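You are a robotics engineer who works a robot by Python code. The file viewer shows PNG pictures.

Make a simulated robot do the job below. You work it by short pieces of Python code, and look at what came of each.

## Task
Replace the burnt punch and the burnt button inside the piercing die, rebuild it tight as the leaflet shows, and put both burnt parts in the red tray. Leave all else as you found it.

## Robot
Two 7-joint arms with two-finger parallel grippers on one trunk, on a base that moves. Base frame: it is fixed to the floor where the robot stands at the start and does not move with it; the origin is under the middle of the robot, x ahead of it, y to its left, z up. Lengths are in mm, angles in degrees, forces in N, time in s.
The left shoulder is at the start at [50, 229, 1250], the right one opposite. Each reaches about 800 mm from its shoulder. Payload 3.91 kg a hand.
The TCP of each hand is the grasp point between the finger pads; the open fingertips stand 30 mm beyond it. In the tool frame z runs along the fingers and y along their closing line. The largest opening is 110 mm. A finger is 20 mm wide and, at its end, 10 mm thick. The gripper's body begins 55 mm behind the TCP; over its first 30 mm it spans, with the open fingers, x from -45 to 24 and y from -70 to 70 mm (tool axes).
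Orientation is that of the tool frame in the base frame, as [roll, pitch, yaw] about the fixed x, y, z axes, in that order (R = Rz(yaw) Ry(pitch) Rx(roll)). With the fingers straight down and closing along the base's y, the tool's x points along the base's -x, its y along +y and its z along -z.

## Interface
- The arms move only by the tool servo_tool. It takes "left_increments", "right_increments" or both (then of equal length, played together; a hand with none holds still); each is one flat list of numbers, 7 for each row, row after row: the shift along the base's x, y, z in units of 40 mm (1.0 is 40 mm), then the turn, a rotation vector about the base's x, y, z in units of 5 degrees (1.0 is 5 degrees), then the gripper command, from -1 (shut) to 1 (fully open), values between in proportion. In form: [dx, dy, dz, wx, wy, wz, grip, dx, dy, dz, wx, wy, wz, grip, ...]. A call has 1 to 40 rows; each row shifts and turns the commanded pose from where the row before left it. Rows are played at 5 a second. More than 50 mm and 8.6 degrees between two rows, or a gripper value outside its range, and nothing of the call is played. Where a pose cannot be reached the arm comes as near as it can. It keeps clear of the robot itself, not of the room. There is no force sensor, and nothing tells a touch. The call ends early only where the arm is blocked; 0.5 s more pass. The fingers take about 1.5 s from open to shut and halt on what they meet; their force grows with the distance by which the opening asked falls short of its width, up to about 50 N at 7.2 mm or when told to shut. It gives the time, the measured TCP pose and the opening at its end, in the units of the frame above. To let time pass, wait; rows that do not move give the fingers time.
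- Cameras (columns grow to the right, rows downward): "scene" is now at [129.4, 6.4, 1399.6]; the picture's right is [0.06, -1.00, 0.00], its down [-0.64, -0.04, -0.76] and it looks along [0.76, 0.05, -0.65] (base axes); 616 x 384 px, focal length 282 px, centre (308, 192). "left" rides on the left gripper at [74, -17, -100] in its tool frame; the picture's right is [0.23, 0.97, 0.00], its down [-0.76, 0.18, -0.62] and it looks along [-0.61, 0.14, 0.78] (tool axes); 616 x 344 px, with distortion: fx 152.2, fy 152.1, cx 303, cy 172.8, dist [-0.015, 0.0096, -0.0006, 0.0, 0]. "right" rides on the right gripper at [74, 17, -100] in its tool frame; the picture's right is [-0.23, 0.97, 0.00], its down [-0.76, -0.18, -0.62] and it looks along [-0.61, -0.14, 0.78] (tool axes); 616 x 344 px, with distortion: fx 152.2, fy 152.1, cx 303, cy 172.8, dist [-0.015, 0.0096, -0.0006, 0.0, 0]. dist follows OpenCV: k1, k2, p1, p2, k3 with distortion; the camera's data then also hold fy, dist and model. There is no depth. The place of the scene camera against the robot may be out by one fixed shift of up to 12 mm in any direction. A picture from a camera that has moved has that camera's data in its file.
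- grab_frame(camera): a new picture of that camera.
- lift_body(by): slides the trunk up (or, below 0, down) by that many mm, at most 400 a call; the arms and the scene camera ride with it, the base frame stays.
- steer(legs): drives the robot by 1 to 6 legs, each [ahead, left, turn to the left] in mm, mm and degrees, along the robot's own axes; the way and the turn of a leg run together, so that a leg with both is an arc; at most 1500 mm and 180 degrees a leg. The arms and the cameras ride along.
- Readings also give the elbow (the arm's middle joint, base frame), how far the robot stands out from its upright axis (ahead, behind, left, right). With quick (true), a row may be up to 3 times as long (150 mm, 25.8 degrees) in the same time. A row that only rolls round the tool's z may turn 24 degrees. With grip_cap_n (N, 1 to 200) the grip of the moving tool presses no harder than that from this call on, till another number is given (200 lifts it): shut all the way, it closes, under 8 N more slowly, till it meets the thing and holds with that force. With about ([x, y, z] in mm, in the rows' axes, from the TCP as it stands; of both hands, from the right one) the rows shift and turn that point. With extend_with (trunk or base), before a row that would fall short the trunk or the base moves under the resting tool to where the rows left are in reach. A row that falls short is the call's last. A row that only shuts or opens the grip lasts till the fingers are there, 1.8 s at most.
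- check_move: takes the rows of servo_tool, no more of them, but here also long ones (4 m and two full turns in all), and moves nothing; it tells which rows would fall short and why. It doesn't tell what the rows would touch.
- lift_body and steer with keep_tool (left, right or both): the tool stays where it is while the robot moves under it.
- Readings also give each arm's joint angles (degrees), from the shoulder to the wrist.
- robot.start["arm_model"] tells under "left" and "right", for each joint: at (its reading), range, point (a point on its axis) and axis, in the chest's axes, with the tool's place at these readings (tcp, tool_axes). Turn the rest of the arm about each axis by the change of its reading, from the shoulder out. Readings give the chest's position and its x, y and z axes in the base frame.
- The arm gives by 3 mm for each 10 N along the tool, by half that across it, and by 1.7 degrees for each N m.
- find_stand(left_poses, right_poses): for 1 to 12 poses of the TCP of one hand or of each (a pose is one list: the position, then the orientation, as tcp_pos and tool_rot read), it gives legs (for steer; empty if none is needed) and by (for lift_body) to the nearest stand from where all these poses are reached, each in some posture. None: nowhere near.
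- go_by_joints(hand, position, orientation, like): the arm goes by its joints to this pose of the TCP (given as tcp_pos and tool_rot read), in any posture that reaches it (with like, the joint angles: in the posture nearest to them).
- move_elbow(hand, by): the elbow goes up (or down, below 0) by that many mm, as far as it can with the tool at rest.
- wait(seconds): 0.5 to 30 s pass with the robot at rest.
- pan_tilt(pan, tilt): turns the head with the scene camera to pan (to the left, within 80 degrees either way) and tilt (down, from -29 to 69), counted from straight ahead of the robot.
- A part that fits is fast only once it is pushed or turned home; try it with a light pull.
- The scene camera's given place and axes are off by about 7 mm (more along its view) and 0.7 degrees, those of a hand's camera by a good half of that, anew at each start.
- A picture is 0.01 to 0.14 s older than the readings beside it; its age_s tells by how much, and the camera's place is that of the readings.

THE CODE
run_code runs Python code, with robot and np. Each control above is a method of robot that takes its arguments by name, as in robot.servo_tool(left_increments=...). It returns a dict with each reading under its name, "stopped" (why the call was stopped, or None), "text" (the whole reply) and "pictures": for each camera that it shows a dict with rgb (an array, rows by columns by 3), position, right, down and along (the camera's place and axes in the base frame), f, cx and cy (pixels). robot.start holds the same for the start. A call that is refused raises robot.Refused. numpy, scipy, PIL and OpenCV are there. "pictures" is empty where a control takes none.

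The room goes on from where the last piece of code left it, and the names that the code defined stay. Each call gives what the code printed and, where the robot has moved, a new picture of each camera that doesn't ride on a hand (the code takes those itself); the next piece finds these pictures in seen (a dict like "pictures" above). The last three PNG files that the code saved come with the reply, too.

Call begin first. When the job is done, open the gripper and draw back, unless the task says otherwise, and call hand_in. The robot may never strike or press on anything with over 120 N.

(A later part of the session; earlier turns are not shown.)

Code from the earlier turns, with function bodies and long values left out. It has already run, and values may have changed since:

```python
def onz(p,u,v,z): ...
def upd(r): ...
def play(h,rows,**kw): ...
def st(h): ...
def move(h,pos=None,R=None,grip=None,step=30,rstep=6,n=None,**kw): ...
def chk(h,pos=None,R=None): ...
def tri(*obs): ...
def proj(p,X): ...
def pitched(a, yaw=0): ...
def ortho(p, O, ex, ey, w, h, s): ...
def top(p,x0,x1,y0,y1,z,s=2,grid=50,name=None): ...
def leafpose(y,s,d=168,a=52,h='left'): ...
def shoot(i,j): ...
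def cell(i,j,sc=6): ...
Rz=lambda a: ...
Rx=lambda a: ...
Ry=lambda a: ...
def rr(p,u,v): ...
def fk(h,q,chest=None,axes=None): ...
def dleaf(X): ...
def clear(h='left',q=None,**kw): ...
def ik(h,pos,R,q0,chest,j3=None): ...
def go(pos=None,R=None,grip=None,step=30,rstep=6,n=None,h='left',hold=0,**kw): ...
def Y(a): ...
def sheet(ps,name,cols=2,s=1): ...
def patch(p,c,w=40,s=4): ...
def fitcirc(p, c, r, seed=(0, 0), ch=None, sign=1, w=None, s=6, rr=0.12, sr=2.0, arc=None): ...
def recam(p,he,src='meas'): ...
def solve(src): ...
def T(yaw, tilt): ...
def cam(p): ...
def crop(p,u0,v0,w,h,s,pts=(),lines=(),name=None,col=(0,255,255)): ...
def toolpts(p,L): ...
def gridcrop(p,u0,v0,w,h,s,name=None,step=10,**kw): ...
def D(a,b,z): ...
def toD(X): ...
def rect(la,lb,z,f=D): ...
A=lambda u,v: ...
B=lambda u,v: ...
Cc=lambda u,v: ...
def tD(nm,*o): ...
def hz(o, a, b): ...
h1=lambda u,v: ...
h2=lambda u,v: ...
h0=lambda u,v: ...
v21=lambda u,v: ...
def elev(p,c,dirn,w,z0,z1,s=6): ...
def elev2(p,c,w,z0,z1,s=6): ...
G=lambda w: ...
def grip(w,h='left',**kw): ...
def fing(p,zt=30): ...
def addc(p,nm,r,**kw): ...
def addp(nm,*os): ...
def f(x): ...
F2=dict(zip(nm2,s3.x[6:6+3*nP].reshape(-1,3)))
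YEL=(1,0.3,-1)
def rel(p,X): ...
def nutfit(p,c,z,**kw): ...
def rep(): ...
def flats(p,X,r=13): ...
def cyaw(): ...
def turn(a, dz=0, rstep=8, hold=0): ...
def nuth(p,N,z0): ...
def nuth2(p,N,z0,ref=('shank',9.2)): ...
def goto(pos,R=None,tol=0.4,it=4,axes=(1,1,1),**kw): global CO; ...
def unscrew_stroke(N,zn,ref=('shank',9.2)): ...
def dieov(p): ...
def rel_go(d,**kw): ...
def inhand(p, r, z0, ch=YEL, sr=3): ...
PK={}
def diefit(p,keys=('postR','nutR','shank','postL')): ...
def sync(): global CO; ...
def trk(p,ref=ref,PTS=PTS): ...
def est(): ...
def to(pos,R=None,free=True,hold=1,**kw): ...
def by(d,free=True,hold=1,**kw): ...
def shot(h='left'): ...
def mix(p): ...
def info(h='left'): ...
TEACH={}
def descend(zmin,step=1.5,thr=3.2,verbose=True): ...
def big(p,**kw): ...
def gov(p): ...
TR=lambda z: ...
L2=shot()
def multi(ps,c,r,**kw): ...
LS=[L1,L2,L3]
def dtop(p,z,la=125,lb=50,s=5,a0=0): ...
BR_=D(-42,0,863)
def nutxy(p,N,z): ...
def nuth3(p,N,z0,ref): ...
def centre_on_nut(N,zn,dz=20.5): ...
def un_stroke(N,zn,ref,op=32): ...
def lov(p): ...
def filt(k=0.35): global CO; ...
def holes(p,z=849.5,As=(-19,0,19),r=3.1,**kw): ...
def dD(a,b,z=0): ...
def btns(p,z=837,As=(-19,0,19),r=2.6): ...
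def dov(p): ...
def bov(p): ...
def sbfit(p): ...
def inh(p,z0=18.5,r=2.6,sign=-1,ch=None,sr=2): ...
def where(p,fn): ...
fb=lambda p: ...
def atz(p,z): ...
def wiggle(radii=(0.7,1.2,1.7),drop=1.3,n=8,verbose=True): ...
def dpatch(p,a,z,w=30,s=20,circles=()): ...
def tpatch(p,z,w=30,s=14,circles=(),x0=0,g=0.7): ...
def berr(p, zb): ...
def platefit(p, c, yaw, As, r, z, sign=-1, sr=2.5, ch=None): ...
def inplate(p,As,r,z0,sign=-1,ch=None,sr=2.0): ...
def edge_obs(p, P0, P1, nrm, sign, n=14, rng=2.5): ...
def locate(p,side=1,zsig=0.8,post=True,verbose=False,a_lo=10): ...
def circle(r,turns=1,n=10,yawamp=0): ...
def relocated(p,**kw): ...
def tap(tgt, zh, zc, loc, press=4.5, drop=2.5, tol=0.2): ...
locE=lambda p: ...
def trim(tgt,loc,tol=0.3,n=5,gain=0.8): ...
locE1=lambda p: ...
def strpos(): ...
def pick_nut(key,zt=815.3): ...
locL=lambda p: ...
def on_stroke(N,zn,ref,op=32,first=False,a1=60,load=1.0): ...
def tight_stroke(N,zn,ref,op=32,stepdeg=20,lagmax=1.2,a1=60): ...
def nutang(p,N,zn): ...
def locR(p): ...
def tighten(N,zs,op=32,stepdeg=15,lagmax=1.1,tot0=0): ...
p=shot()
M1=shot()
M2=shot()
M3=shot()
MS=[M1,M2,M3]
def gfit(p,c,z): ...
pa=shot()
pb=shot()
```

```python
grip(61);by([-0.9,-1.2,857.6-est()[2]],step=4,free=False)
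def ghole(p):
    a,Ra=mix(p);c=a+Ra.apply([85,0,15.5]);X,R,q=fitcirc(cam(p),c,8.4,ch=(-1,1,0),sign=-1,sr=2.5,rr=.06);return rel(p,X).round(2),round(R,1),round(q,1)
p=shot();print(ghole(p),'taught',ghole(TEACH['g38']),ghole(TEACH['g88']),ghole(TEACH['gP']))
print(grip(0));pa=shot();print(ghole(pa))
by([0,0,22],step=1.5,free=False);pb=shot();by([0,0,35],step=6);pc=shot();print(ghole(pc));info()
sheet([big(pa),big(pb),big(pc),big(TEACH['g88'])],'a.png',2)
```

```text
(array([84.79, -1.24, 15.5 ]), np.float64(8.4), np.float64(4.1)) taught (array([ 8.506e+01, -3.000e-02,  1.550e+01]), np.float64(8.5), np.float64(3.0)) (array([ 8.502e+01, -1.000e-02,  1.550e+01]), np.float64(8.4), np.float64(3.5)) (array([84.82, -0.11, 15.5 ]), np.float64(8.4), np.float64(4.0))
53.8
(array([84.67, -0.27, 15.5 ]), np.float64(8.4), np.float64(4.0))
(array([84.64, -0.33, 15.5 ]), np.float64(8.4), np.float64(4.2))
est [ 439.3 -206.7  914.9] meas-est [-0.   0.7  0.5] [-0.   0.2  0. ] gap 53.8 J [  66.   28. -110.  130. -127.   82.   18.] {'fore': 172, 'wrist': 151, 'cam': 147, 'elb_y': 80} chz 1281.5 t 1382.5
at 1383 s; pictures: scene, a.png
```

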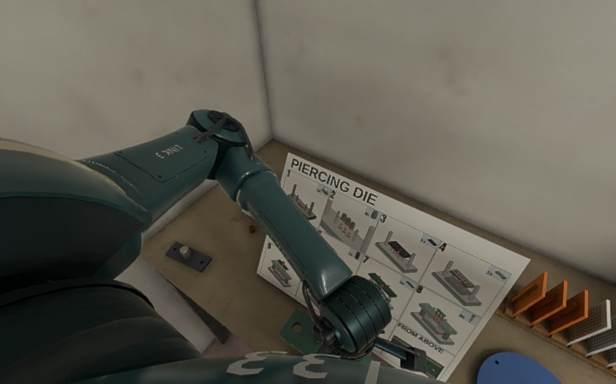

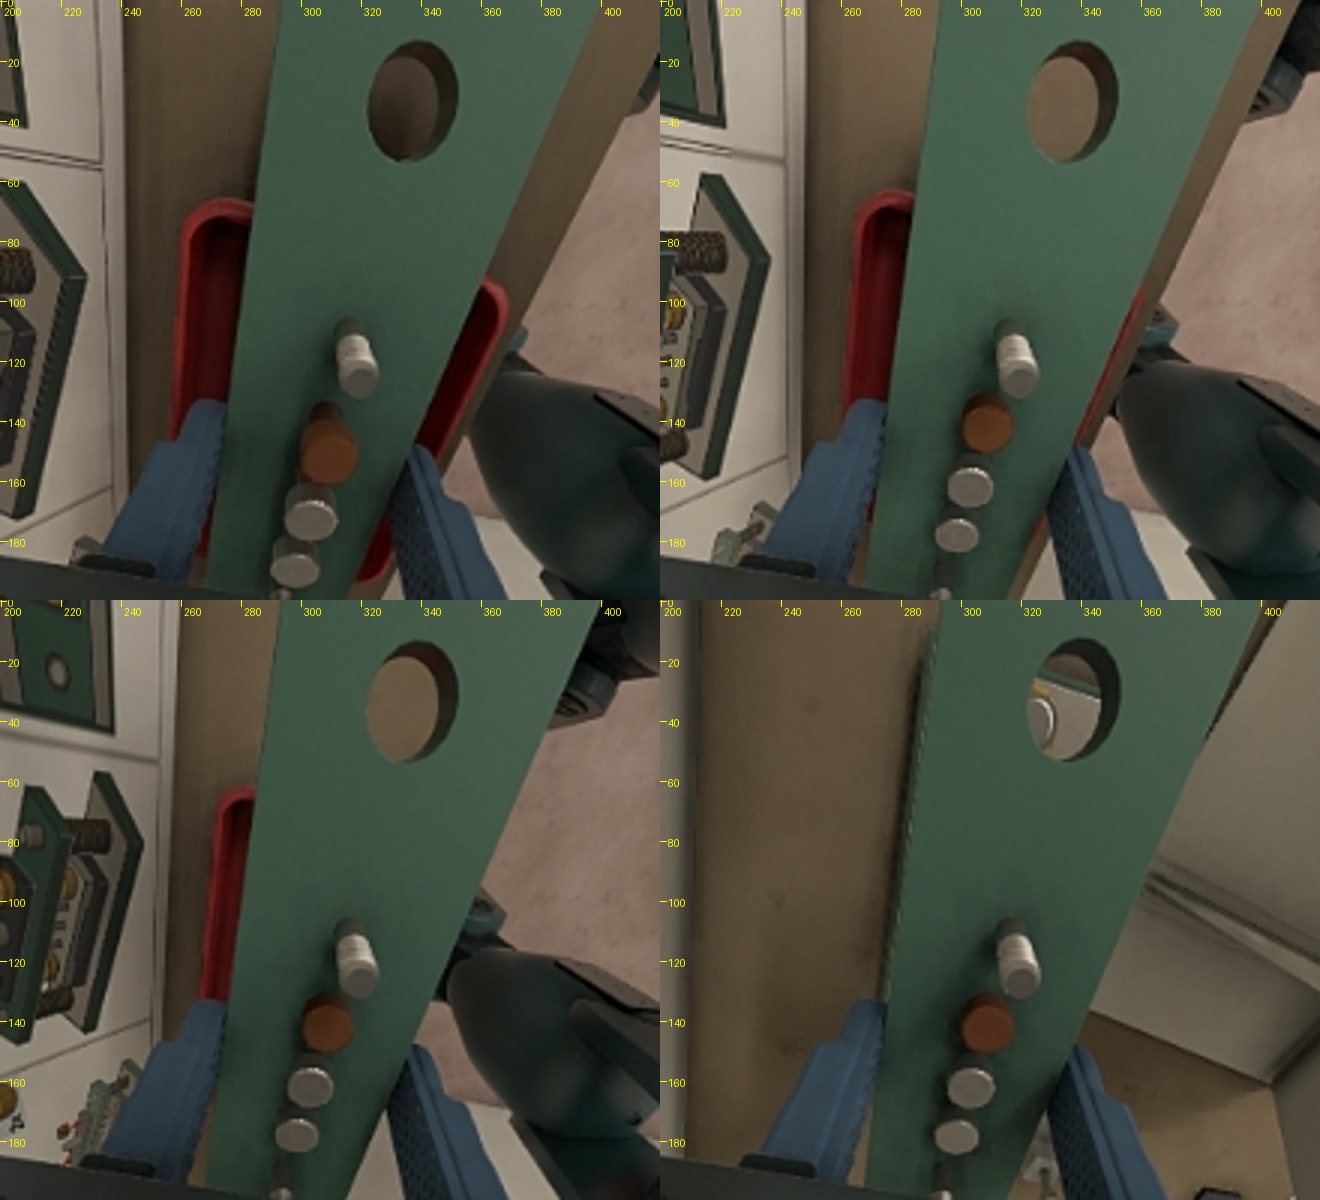

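```python
to([465,20,945],Y(90),step=15);to([520,185,1005],Y(90),step=15);to([750,185,1010],Y(99),step=15);to(D(-0.4,0.2,1005),Y(99),step=15);info()
to(D(-0.4,0.2,975),Y(99),step=8);to(D(-0.4,0.2,950.4),Y(99),step=6);to(D(-0.4,0.2,950.4),Y(99));info();pa=shot()
def gpost(p):
    X,R,q=fitcirc(cam(p),D(-85,0,913),6.3,sign=-1,sr=2.5,rr=.1);return rel(p,X).round(2),round(R,1),round(q,1)
print(gpost(pa),ghole(pa));print('taught',gpost(TEACH['g38']),ghole(TEACH['g38']))
sheet([gridcrop(cam(p),300,0,70,65,9,step=20) for p in (pa,TEACH['g38'])]+[big(p).resize((630,585)) for p in (pa,TEACH['g38'])],'a.png',2)
```

```text
est [ 777.    19.  1004.8] meas-est [-0.7  1.3 -0.3] [ 0.1  0.1 -0.1] gap 53.8 J [ 84.  42. -96.  70. -91.  79. -53.] {'fore': 158, 'wrist': 124, 'cam': 156, 'elb_y': 141} chz 1278.0 t 1396.8
est [777.4  18.3 950.8] meas-est [ 0.2 -0.2  0.6] [ 0.1  0.1 -0.1] gap 53.8 J [ 79.  39. -97.  65. -92.  74. -54.] {'fore': 116, 'wrist': 122, 'cam': 151, 'elb_y': 131} chz 1278.0 t 1399.9
(array([84.11,  1.01, 37.71]), np.float64(6.8), np.float64(5.8)) (array([84.55, -0.29, 15.5 ]), np.float64(8.4), np.float64(3.2))
taught (array([84.71,  1.08, 37.39]), np.float64(6.8), np.float64(5.7)) (array([ 8.506e+01, -3.000e-02,  1.550e+01]), np.float64(8.5), np.float64(3.0))
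at 1400 s; pictures: scene, a.png
```

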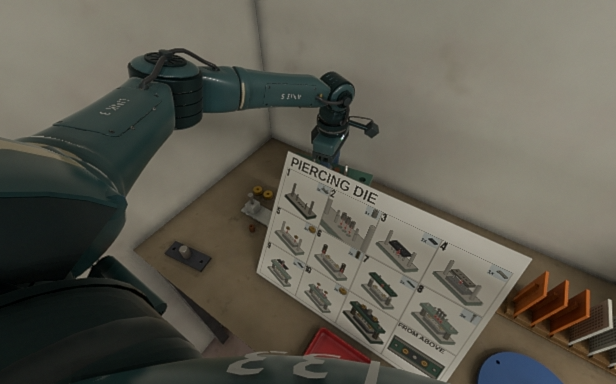

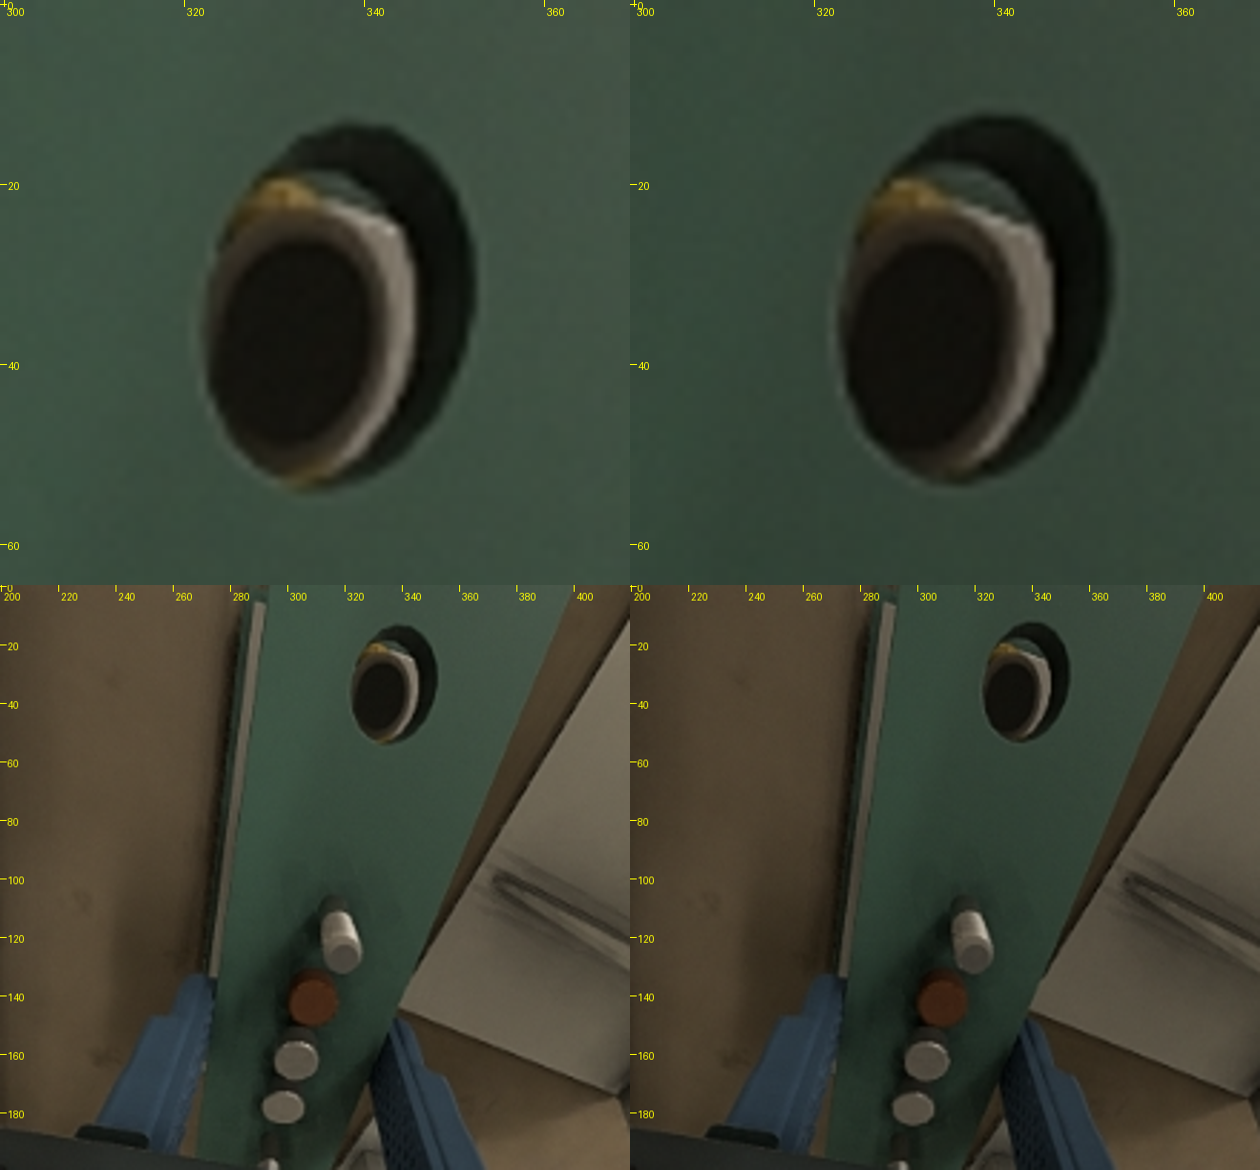

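```python
zm,dz=descend(920,step=2,thr=3.0);pa=shot()
if dz<2.5:
    zm,dz=descend(906,step=1.2,thr=3.5)
pb=shot();info()
sheet([big(pa),big(pb),big(TEACH['g0'])],'a.png',3)
```

```text
[(948.8, 948.3), (946.8, 947.7), (944.8, 945.3), (942.8, 942.0), (940.8, 941.3), (938.8, 938.3), (936.8, 935.5), (934.8, 934.7), (932.8, 932.5), (930.8, 931.7), (928.8, 928.1), (926.8, 927.1), (924.8, 925.2), (922.8, 922.0), (920.8, 920.7), (918.8, 918.2)]
[(917.5, 917.8), (916.3, 916.7), (915.1, 916.0), (913.9, 915.5), (912.7, 912.2), (911.5, 912.2), (910.3, 912.2), (909.1, 912.2), (907.9, 912.2)]
est [777.4  18.3 907.9] meas-est [-1.4 -0.7  4.3] [-0.1 -0.  -0.2] gap 53.8 J [ 75.  37. -97.  60. -93.  70. -56.] {'fore': 87, 'wrist': 121, 'cam': 156, 'elb_y': 119} chz 1278.7 t 1414.1
at 1414 s; pictures: scene, a.png
```

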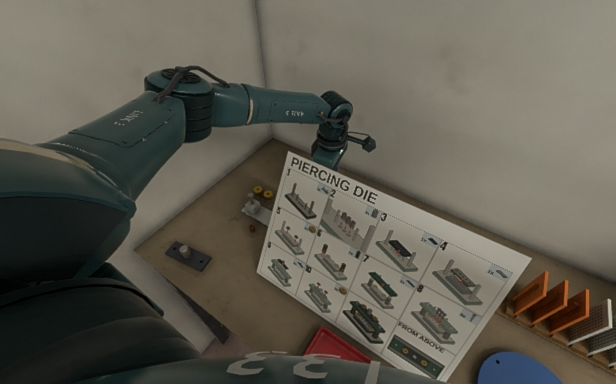

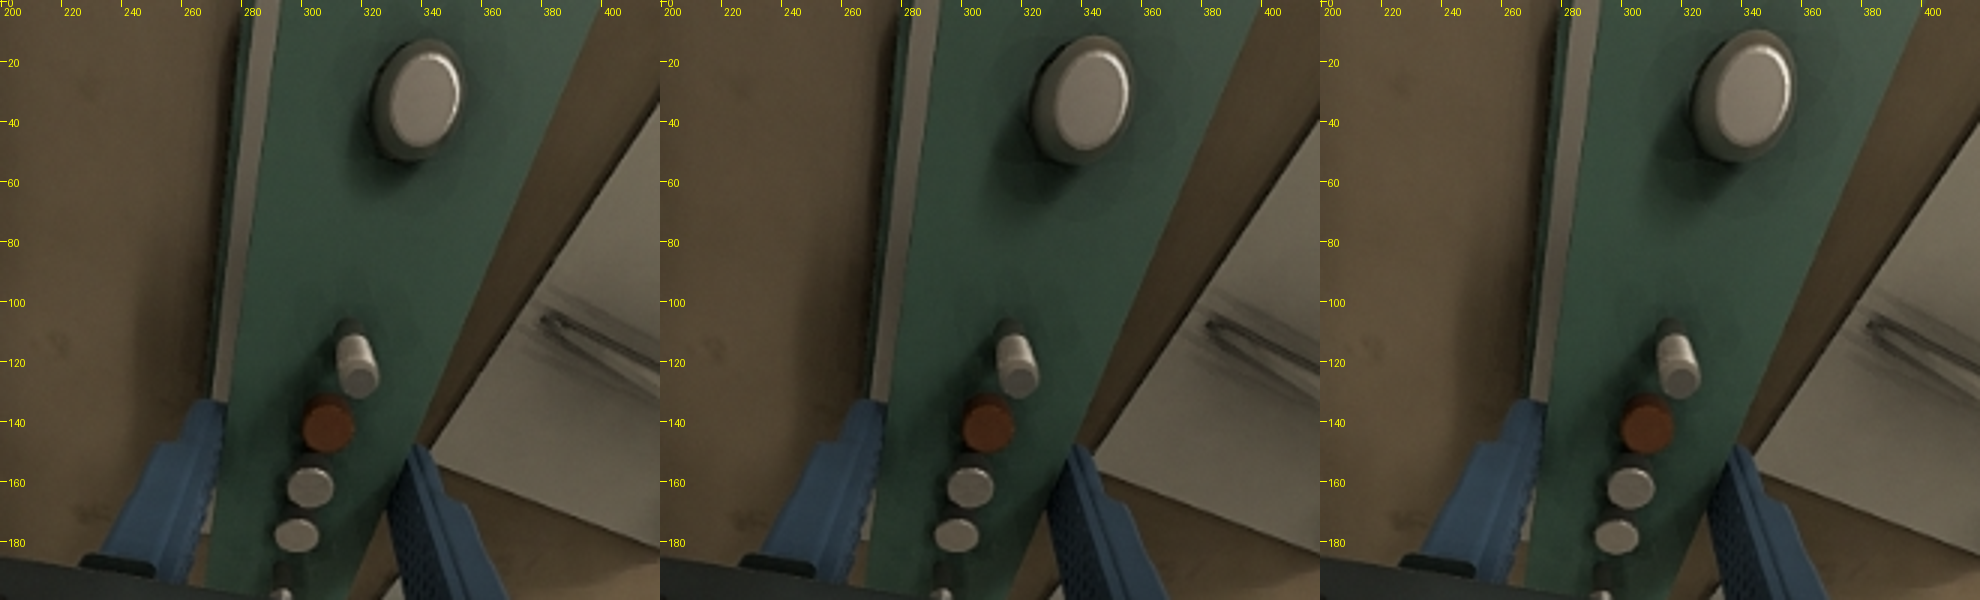

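```python
by([0,0,3.5],free=False);print(grip(66));by([0,0,35],step=6);grip(28)
def heads(p,z=905,burnt=True,As=(-19,0,19)):
    o=[]
    for a in As:
        X,R,q=fitcirc(cam(p),D(a,0,z),6.9,ch=(1,-1,0) if(burnt and a==-19) else None,rr=.06);o.append((toD(X)[:2]-[a,0]).round(1).tolist()+[round(float(q),1)])
    return o
to(D(-19,0,945),Y(99));p=shot();h_=heads(p);print(h_,toD(est()))
o=np.mean(np.array(h_)[:,:2],0)
by(D(-19+o[0],o[1],929)-est(),step=4,free=False);TEACH['p_open']=p=shot();h_=heads(p);print(h_,toD(est()));info()
def pov(p): return gridcrop(cam(p),260,95,90,90,7,pts=[D(a,0,905) for a in(-19,0,19)]+[D(-19,0,897)],step=20)
sheet([pov(p)],'a.png',1)
```

```text
65.8
[[-1.0, 0.1, 2.8], [0.3, -0.1, 6.4], [0.5, -0.0, 5.6]] [-1.880e+01 -5.000e-01  9.448e+02]
[[-0.5, -0.4, 2.5], [0.3, -0.2, 6.2], [0.4, -0.4, 5.4]] [-19.1   0.  929. ]
est [ 7.801e+02 -1.000e-01  9.290e+02] meas-est [-0.4  0.  -0.3] [-0.1 -0.1 -0.1] gap 28.0 J [ 77.  36. -99.  62. -92.  71. -53.] {'fore': 101, 'wrist': 124, 'cam': 155, 'elb_y': 115} chz 1279.2 t 1420.7
at 1421 s; pictures: scene, a.png
```

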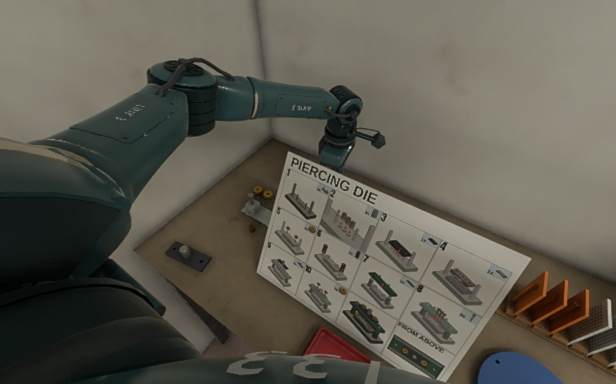

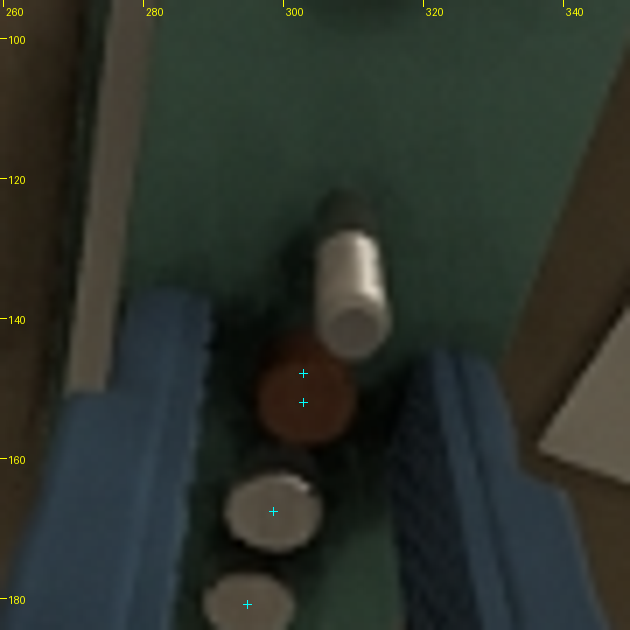

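```python
by(dD(0.1,-0.3,-0.6),free=False);print(grip(0));TEACH['p0']=shot()
by([0,0,15],step=2,free=False);TEACH['p15']=shot();info()
by([0,0,30],step=3,free=False);TEACH['p45']=shot()
by([0,0,15],step=3,free=False);TEACH['p60']=shot();info()
by([0,0,40],step=8);TEACH['p100']=shot()
sheet([pov(TEACH[k]) for k in('p0','p15','p60','p100')],'a.png',2)
```

```text
11.5
est [ 7.798e+02 -1.000e-01  9.434e+02] meas-est [ 0.  -0.   1.2] [-0.1 -0.1 -0.1] gap 11.6 J [ 78.  37. -98.  64. -92.  72. -53.] {'fore': 112, 'wrist': 124, 'cam': 153, 'elb_y': 118} chz 1279.2 t 1424.0
est [ 7.798e+02 -1.000e-01  9.884e+02] meas-est [ 0.2  0.8 -0.3] [-0.2 -0.1 -0.1] gap 11.6 J [ 83.  39. -97.  68. -91.  77. -51.] {'fore': 148, 'wrist': 124, 'cam': 155, 'elb_y': 128} chz 1279.2 t 1427.8
at 1429 s; pictures: scene, a.png
```

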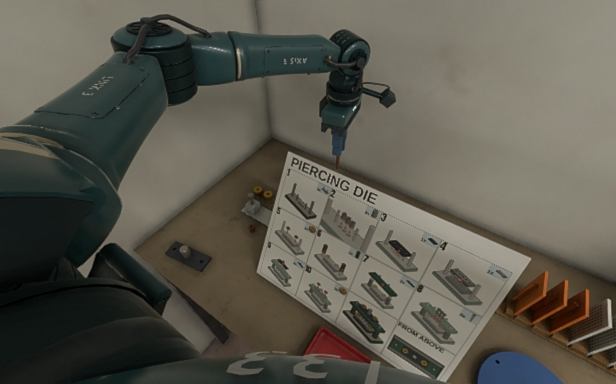

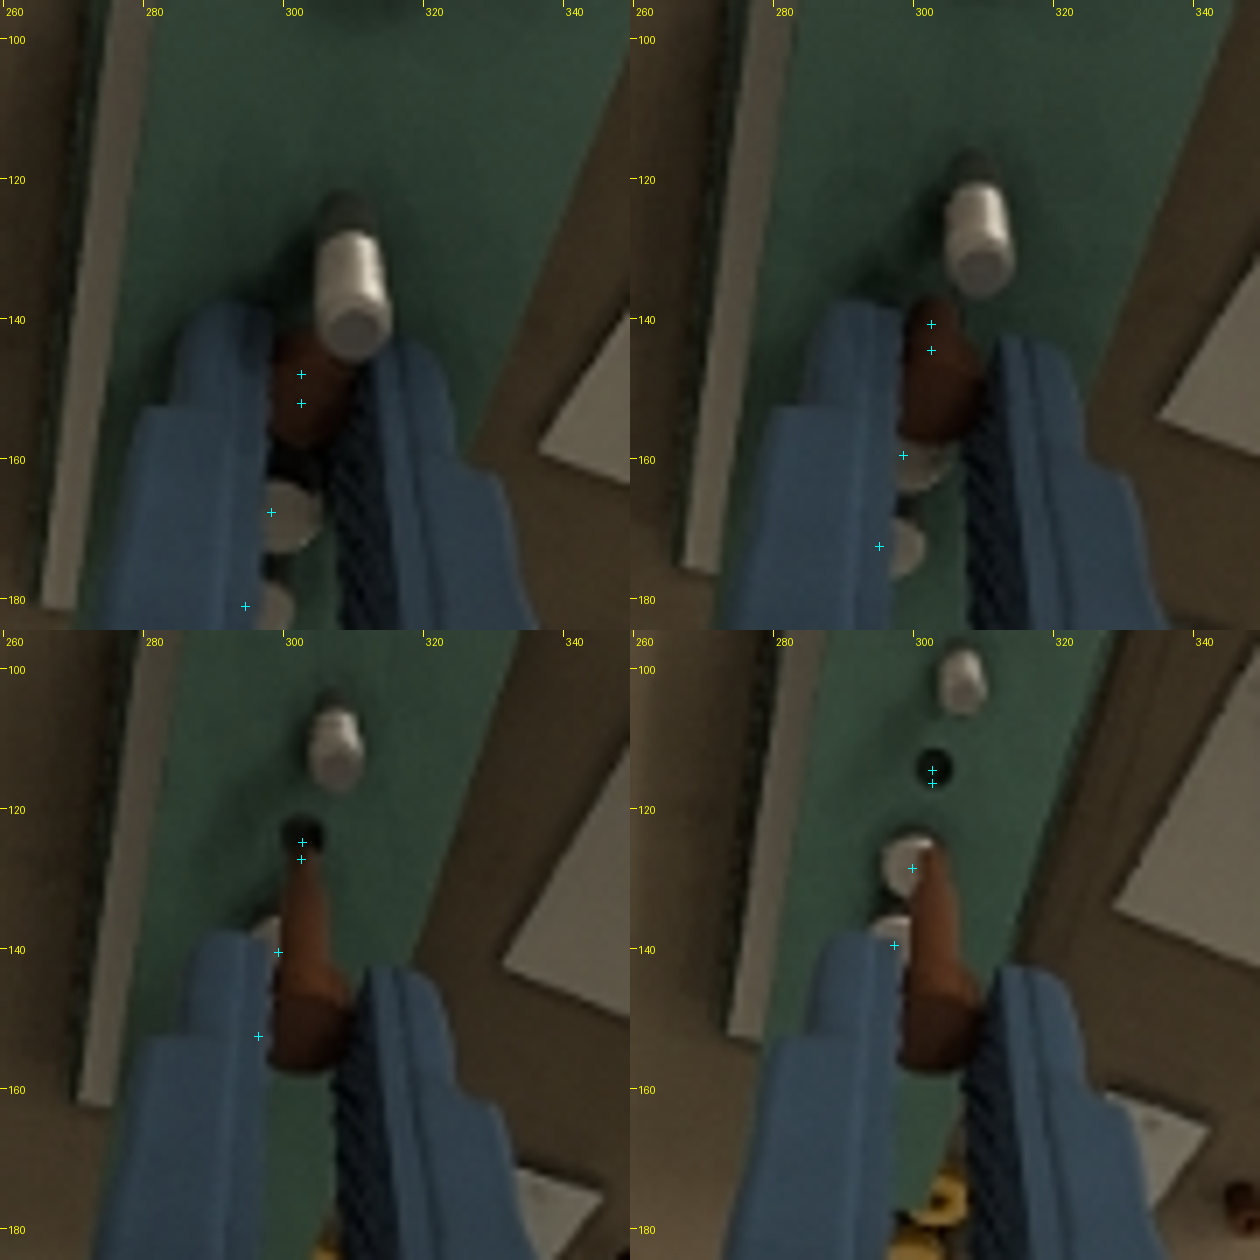

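```python
to([750,185,1030],Y(99),step=20);to([560,185,1000],Y(90),step=20);to([470,100,980],Y(90),step=20);to([445,-100,950],Y(90),step=20)
Rt=T(90,-60);print(Rt.as_matrix().round(2))
print(chk('left',[440,-172,900],Rt))
to([440,-172,900],Rt,step=15,rstep=5);info();pa=shot()
sheet([big(pa,lines=[TR(826)]+fing(pa))],'a.png',1,1.5)
print(est()+Rt.apply([0,0,84]))
```

```text
[[-0.   -1.   -0.  ]
 [-0.5   0.   -0.87]
 [ 0.87  0.   -0.5 ]]
every row is in reach
est [ 439.6 -172.2  899.6] meas-est [-0.6 -0.5 -0.7] [-0.1  0.1 -0. ] gap 11.6 J [ 36.  66. -95. 120. -54.  16. -99.] {'fore': 151, 'wrist': 123, 'cam': 146, 'elb_y': 223} chz 1280.7 t 1441.6
[ 439.65       -244.99113392  857.615     ]
at 1442 s; pictures: scene, a.png
```

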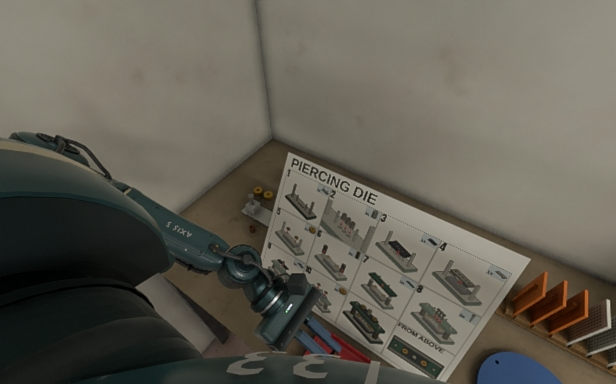

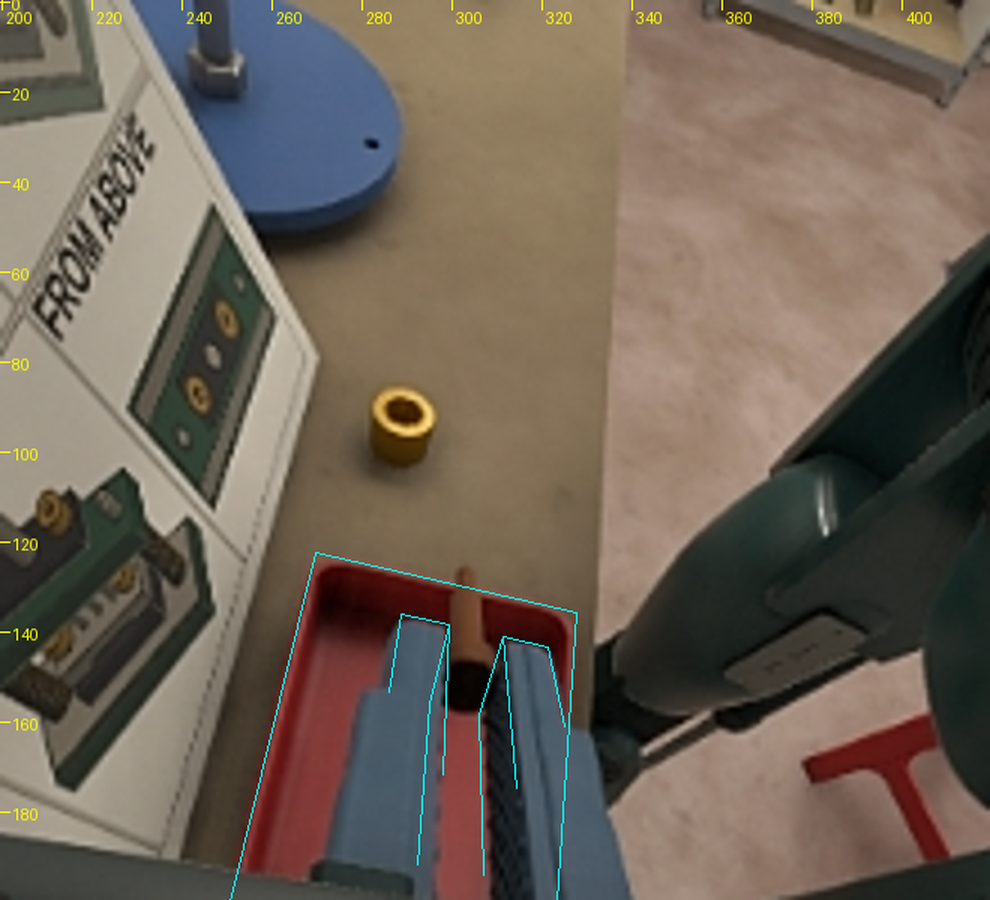

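```python
to([436,-174,865],Rt,step=8);to([436,-174,849],Rt,step=4);info()
print(grip(26));upd(robot.wait(seconds=1.0));pa=shot()
to([436,-165,905],Rt,step=8);to([440,-170,930],Y(90),rstep=5);info();pb=shot()
sheet([big(pa,lines=[TR(826)]),big(pb,lines=[TR(826)])],'a.png',2)
```

```text
est [ 435.9 -174.4  849. ] meas-est [-0.2 -0.7  0.1] [0.1 0.1 0. ] gap 11.6 J [  26.   60.  -89.  110.  -49.   18. -109.] {'fore': 128, 'wrist': 100, 'cam': 123, 'elb_y': 207} chz 1280.7 t 1444.2
25.9
est [ 439.8 -169.2  929.7] meas-est [-0.4  1.4 -0.5] [ 0.  -0.1  0.1] gap 25.9 J [  60.   38. -103.  136. -129.   86.   12.] {'fore': 202, 'wrist': 161, 'cam': 157, 'elb_y': 126} chz 1282.4 t 1450.9
at 1451 s; pictures: scene, a.png
```

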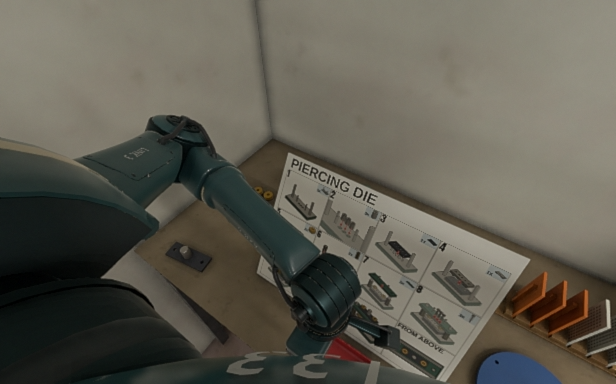

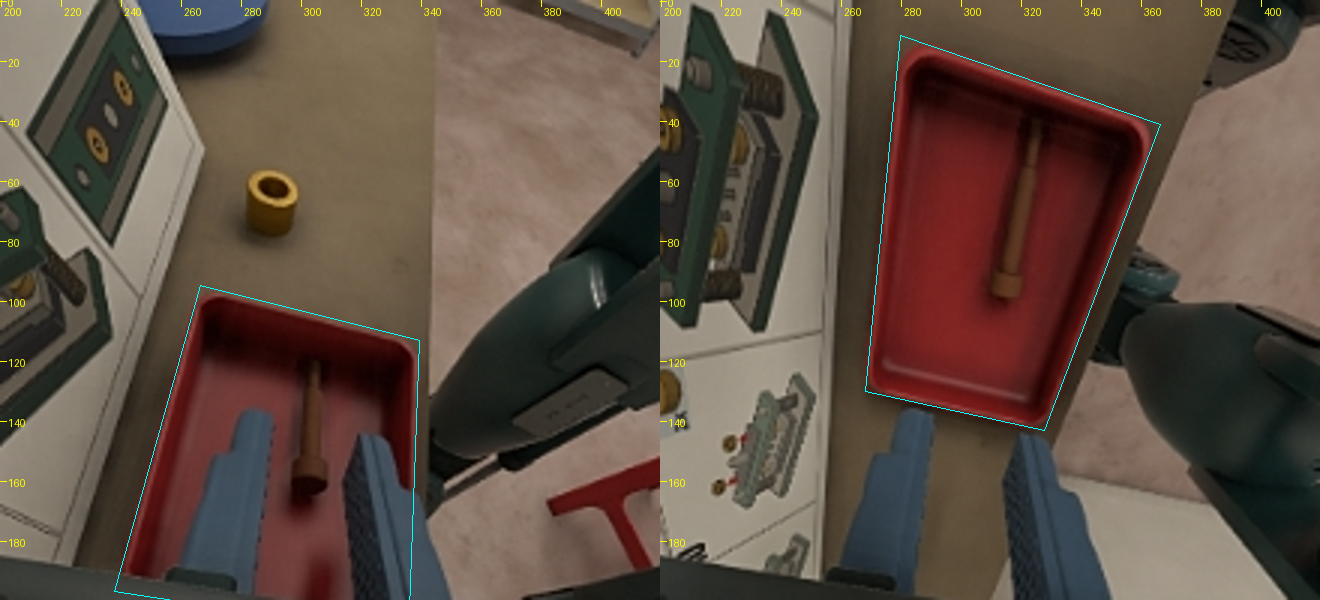

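```python
top(cam(pb),410,465,-270,-170,809,10,grid=10,name='b.png')
to([450,-80,940],Y(90));to([470,100,950],Y(90));to([560,185,950],Y(99));to([644.5,177.6,935],Y(99));grip(28)
to([644.5,177.6,910],Y(99),step=8);info()
SP=F2['sp']
def spfit(p):
    best=max((fitcirc(cam(p),SP,6.9,sign=s_,rr=.06,sr=2.5) for s_ in (1,-1)),key=lambda t:t[2]);return best
pa=shot();X,R,q=spfit(pa);print(X-est(),R,q)
by([*(X-est())[:2],888.3-est()[2]],step=4,free=False);pc=shot();X,R,q=spfit(pc);print(X-est(),R,q)
sheet([gridcrop(cam(p),260,95,90,90,7,pts=[SP,[644.5,177.7,834]],step=20) for p in (pa,pc)],'a.png',2)
```

```text
est [644.8 177.4 909.7] meas-est [ 0.6 -0.3 -0.5] [-0.1 -0.  -0.1] gap 27.8 J [  72.   69. -100.   84.  -94.   62.  -65.] {'fore': 135, 'wrist': 127, 'cam': 70, 'elb_y': 232} chz 1282.2 t 1458.7
[ -1.98847921  -0.08803074 -42.43690833] 7.2182833891627585 2.512045233372783
[  1.00271773  -0.20596142 -21.01690833] 6.639256888546253 1.6443540146321345
at 1460 s; pictures: scene, b.png, a.png
```

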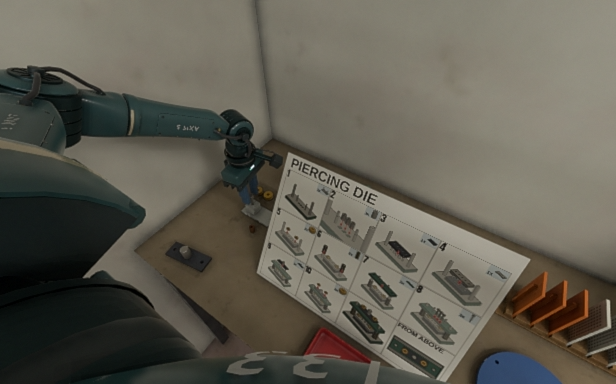

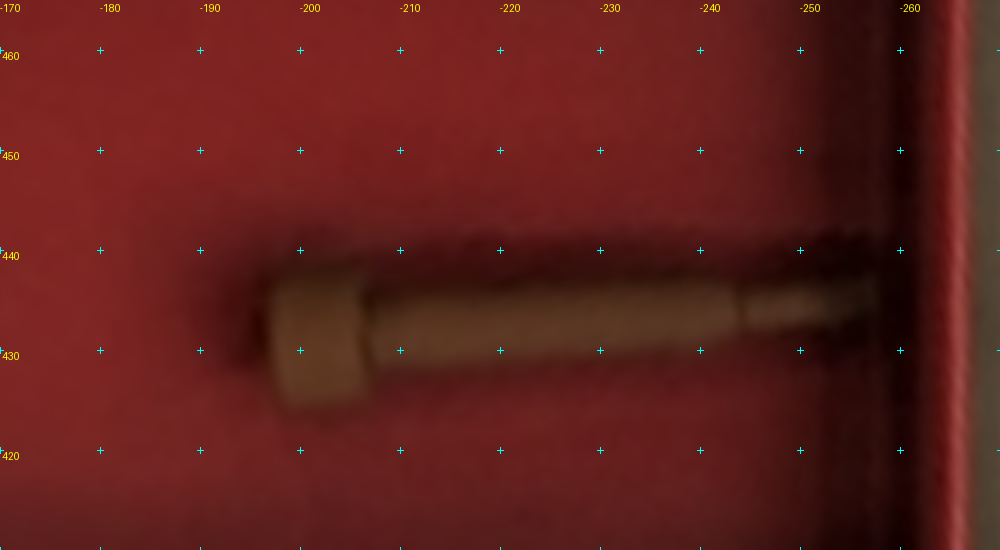

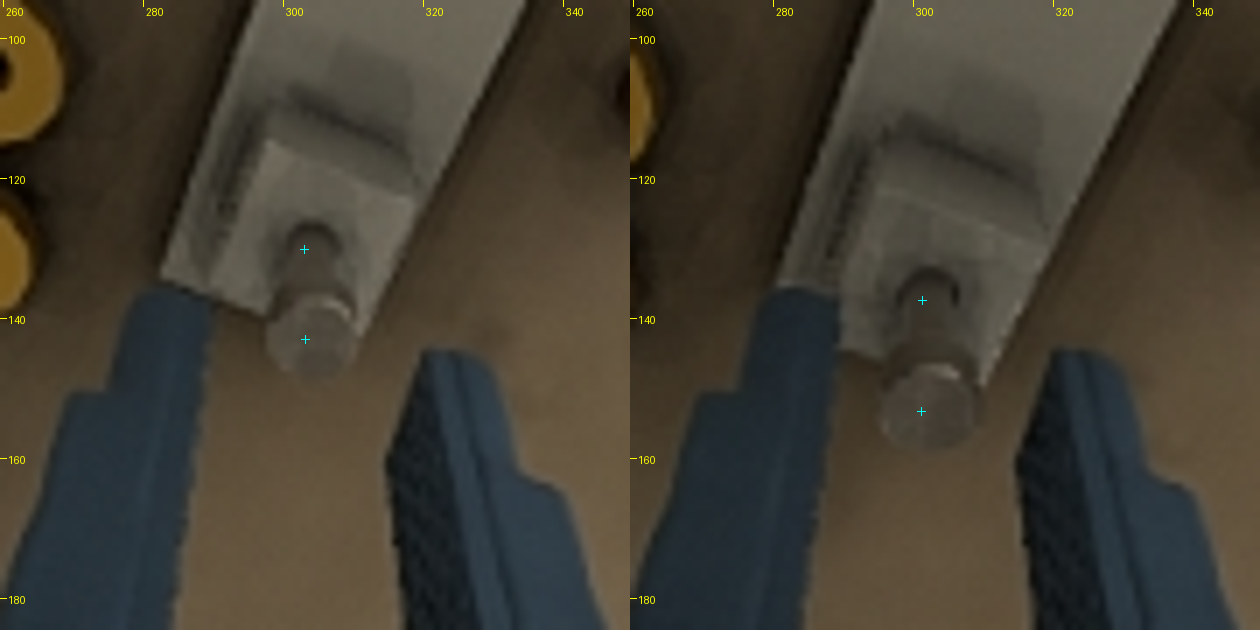

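```python
X=onz(cam(pc),302.2,153.5,867.3);print(rel(pc,X))
d=X-est();d[2]=0;by(d,free=False);pc=shot()
print(grip(0));pd=shot()
by([0,0,32],step=2.5,free=False);by([0,0,40],step=10);pe=shot();info()
def axis_ov(p,zs=(21,30,67,81)): 
    return gridcrop(cam(p),282,115,42,50,12,pts=list(toolpts(p,[[0,0,z] for z in zs])),step=10)
sheet([axis_ov(pc),axis_ov(pe),axis_ov(TEACH['p100'],(23.4,32.4,69.4,83.4))],'a.png',3)
```

```text
[-1.96480339e-02 -6.14599464e-01  2.09999931e+01]
12.3
est [643.5 178.  960.7] meas-est [0.1 0.9 0.7] [ 0.2  0.2 -0.1] gap 12.3 J [ 76.  73. -97.  89. -94.  70. -64.] {'fore': 158, 'wrist': 127, 'cam': 59, 'elb_y': 240} chz 1282.2 t 1465.6
at 1466 s; pictures: scene, a.png
```

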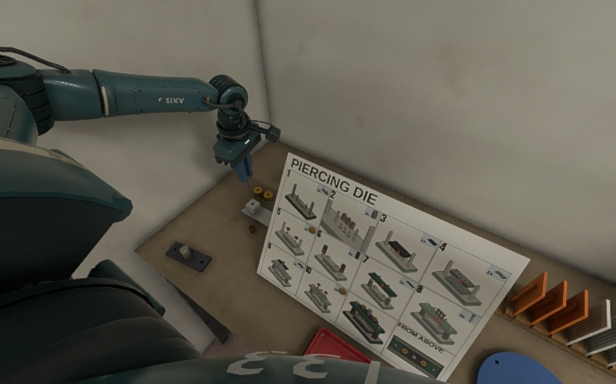

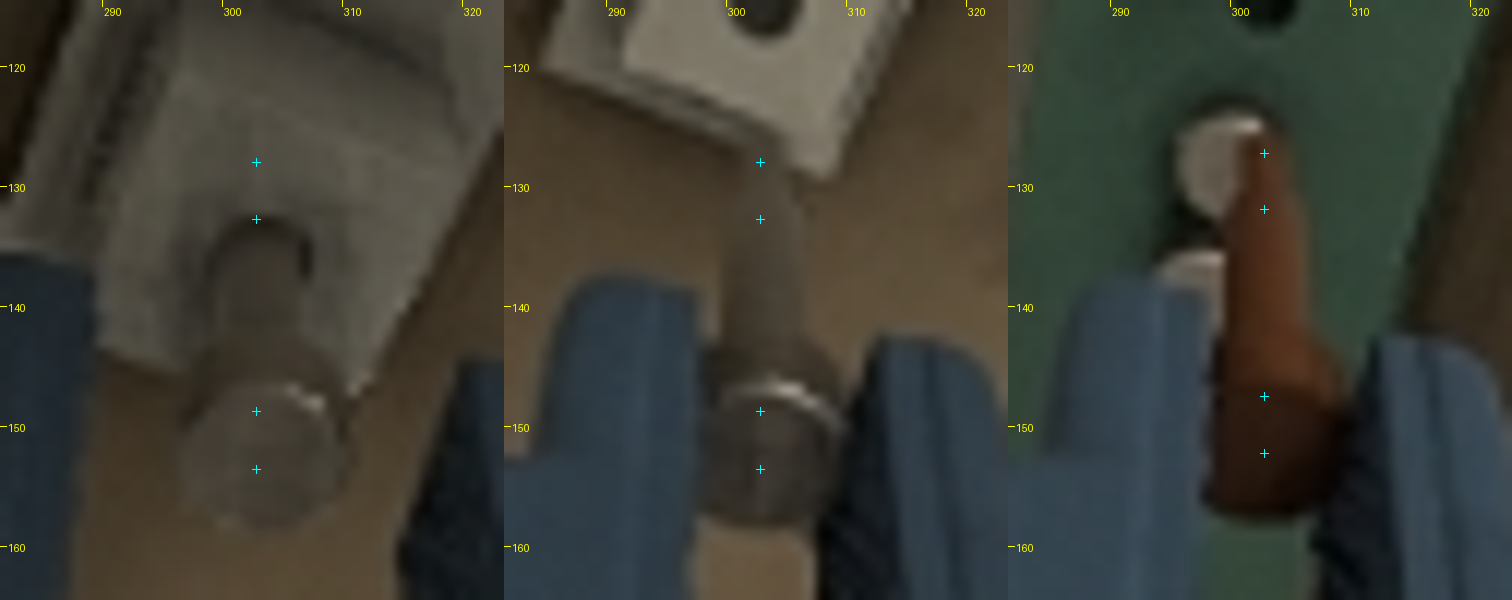

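```python
to([660,195,1000],Y(99),step=15);to([750,185,1030],Y(99),step=20);to(D(-19,0,1030),Y(99),step=20);to(D(-19,0,1020),Y(99));to(D(-19,0,1000),Y(99),step=8)
def phole(p):
    X,R,q=fitcirc(cam(p),D(-19,0,897),4.4,sign=-1,rr=.1,sr=2.5);return X,round(R,1),round(q,1)
pa=shot();X,R,q=phole(pa);print(rel(pa,X),R,q);info()
q_=TEACH['p100'];X2,R,q=phole(q_);print('taught',rel(q_,X2),R,q)
sheet([axis_ov(pa),gridcrop(cam(pa),260,95,90,90,7,pts=[X],step=20).resize((600,600)).crop((48,0,552,600))],'a.png',2)
```

```text
[  0.13513943  -0.7436574  103.45475393] 4.2 4.8
est [7.8010e+02 3.0000e-01 1.0005e+03] meas-est [0.1 0.7 0.8] [-0.1  0.1 -0.1] gap 12.3 J [ 83.  39. -95.  69. -92.  80. -51.] {'fore': 156, 'wrist': 126, 'cam': 158, 'elb_y': 129} chz 1278.0 t 1472.3
taught [6.09604120e-01 1.04144005e-01 1.31610463e+02] 4.1 4.9
at 1472 s; pictures: scene, a.png
```

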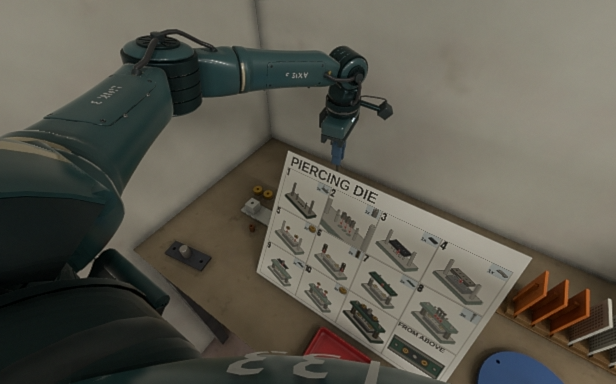

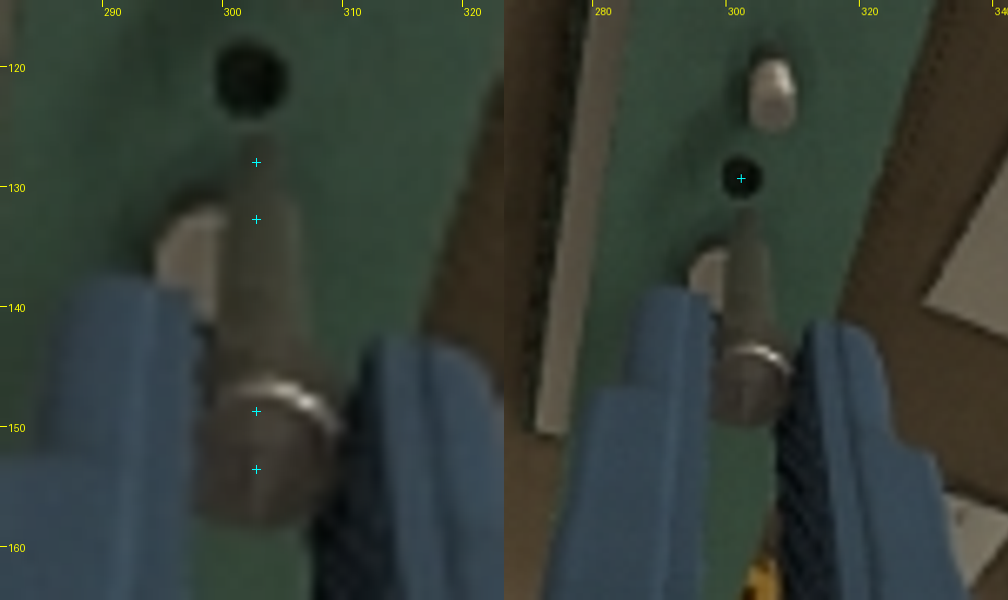

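```python
by(dD(0.35,1.0,-8),free=False,step=4);p=shot();X,R,q=phole(p);print(rel(p,X),R,q)
by([0,0,-10],free=False,step=3)
zm,dz=descend(955,step=1.5,thr=2.4);pa=shot();info()
sheet([axis_ov(pa),gridcrop(cam(atz(pa,zm)),260,95,90,90,7,pts=[X],step=20).resize((600,600)).crop((48,0,552,600))],'a.png',2)
```

```text
[ 0.99087627  0.9261731  95.45585463] 4.0 4.3
[(981.0, 980.4), (979.5, 979.7), (978.0, 976.1), (976.5, 975.1), (975.0, 973.9), (973.5, 972.2), (972.0, 971.4), (970.5, 970.2), (969.0, 968.6), (967.5, 967.0), (966.0, 965.8), (964.5, 964.6), (963.0, 961.1), (961.5, 961.1), (960.0, 959.5), (958.5, 957.4), (957.0, 956.4), (955.5, 956.2), (954.0, 954.6)]
est [7.81e+02 8.00e-01 9.54e+02] meas-est [-0.7 -0.   0.6] [ 0.1 -0.1  0.1] gap 12.3 J [ 80.  37. -98.  65. -92.  74. -52.] {'fore': 120, 'wrist': 125, 'cam': 153, 'elb_y': 120} chz 1278.2 t 1485.4
at 1485 s; pictures: scene, a.png
```

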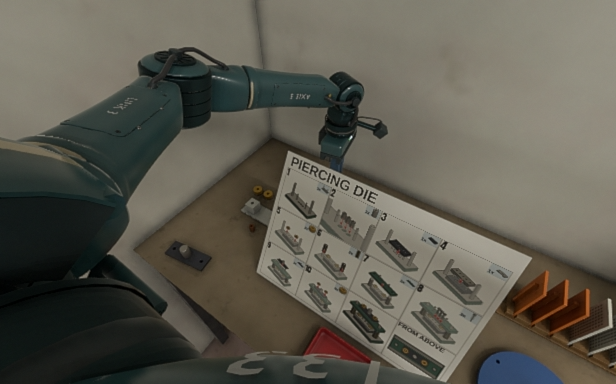

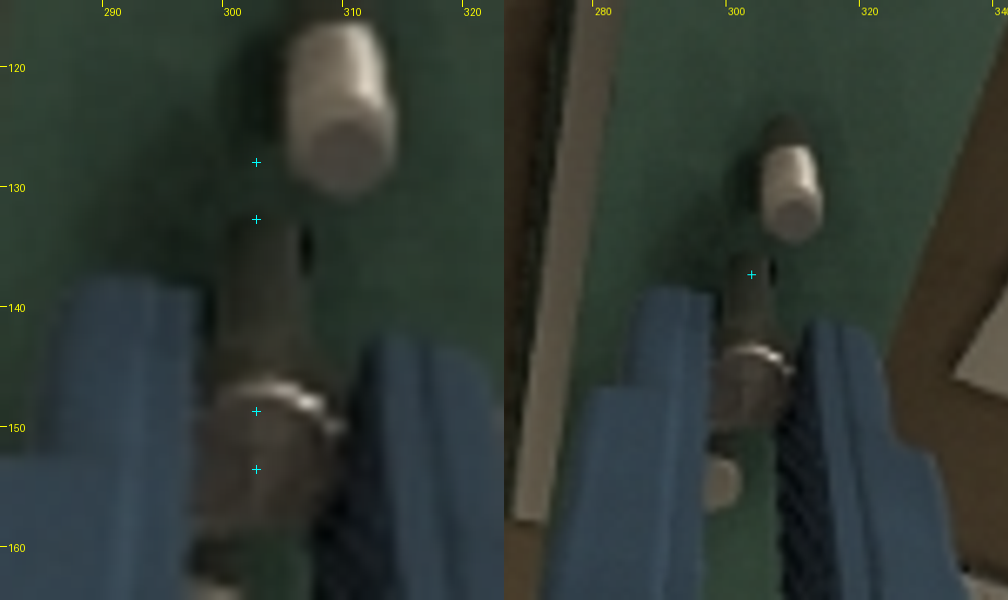

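```python
by(dD(-0.2,-0.5),free=False)
zm,dz=descend(928.8,step=1.5,thr=2.4);pa=shot();info()
if dz>1.5: by([0,0,dz],free=False)
print(grip(28));pb=shot();by([0,0,16],step=4);pc=shot();print(heads(pc,burnt=False))
sheet([pov(pa),pov(pb),pov(pc),pov(TEACH['p_open'])],'a.png',2)
```

```text
[(952.5, 952.0), (951.0, 950.7), (949.5, 948.9), (948.0, 948.6), (946.5, 946.6), (945.0, 944.3), (943.5, 943.2), (942.0, 942.4), (940.5, 939.7), (939.0, 938.4), (937.5, 936.3), (936.0, 935.4), (934.5, 934.2), (933.0, 932.1), (931.5, 931.0), (930.0, 929.5), (928.5, 927.6)]
est [7.806e+02 5.000e-01 9.285e+02] meas-est [-0.7 -2.1 -0.9] [ 0.2 -0.1  0.1] gap 12.3 J [ 77.  36. -98.  62. -92.  71. -53.] {'fore': 101, 'wrist': 124, 'cam': 156, 'elb_y': 113} chz 1278.2 t 1495.4
28.6
[[-0.2, 0.3, 6.0], [0.4, -0.2, 6.1], [0.4, -0.3, 5.3]]
at 1497 s; pictures: scene, a.png
```

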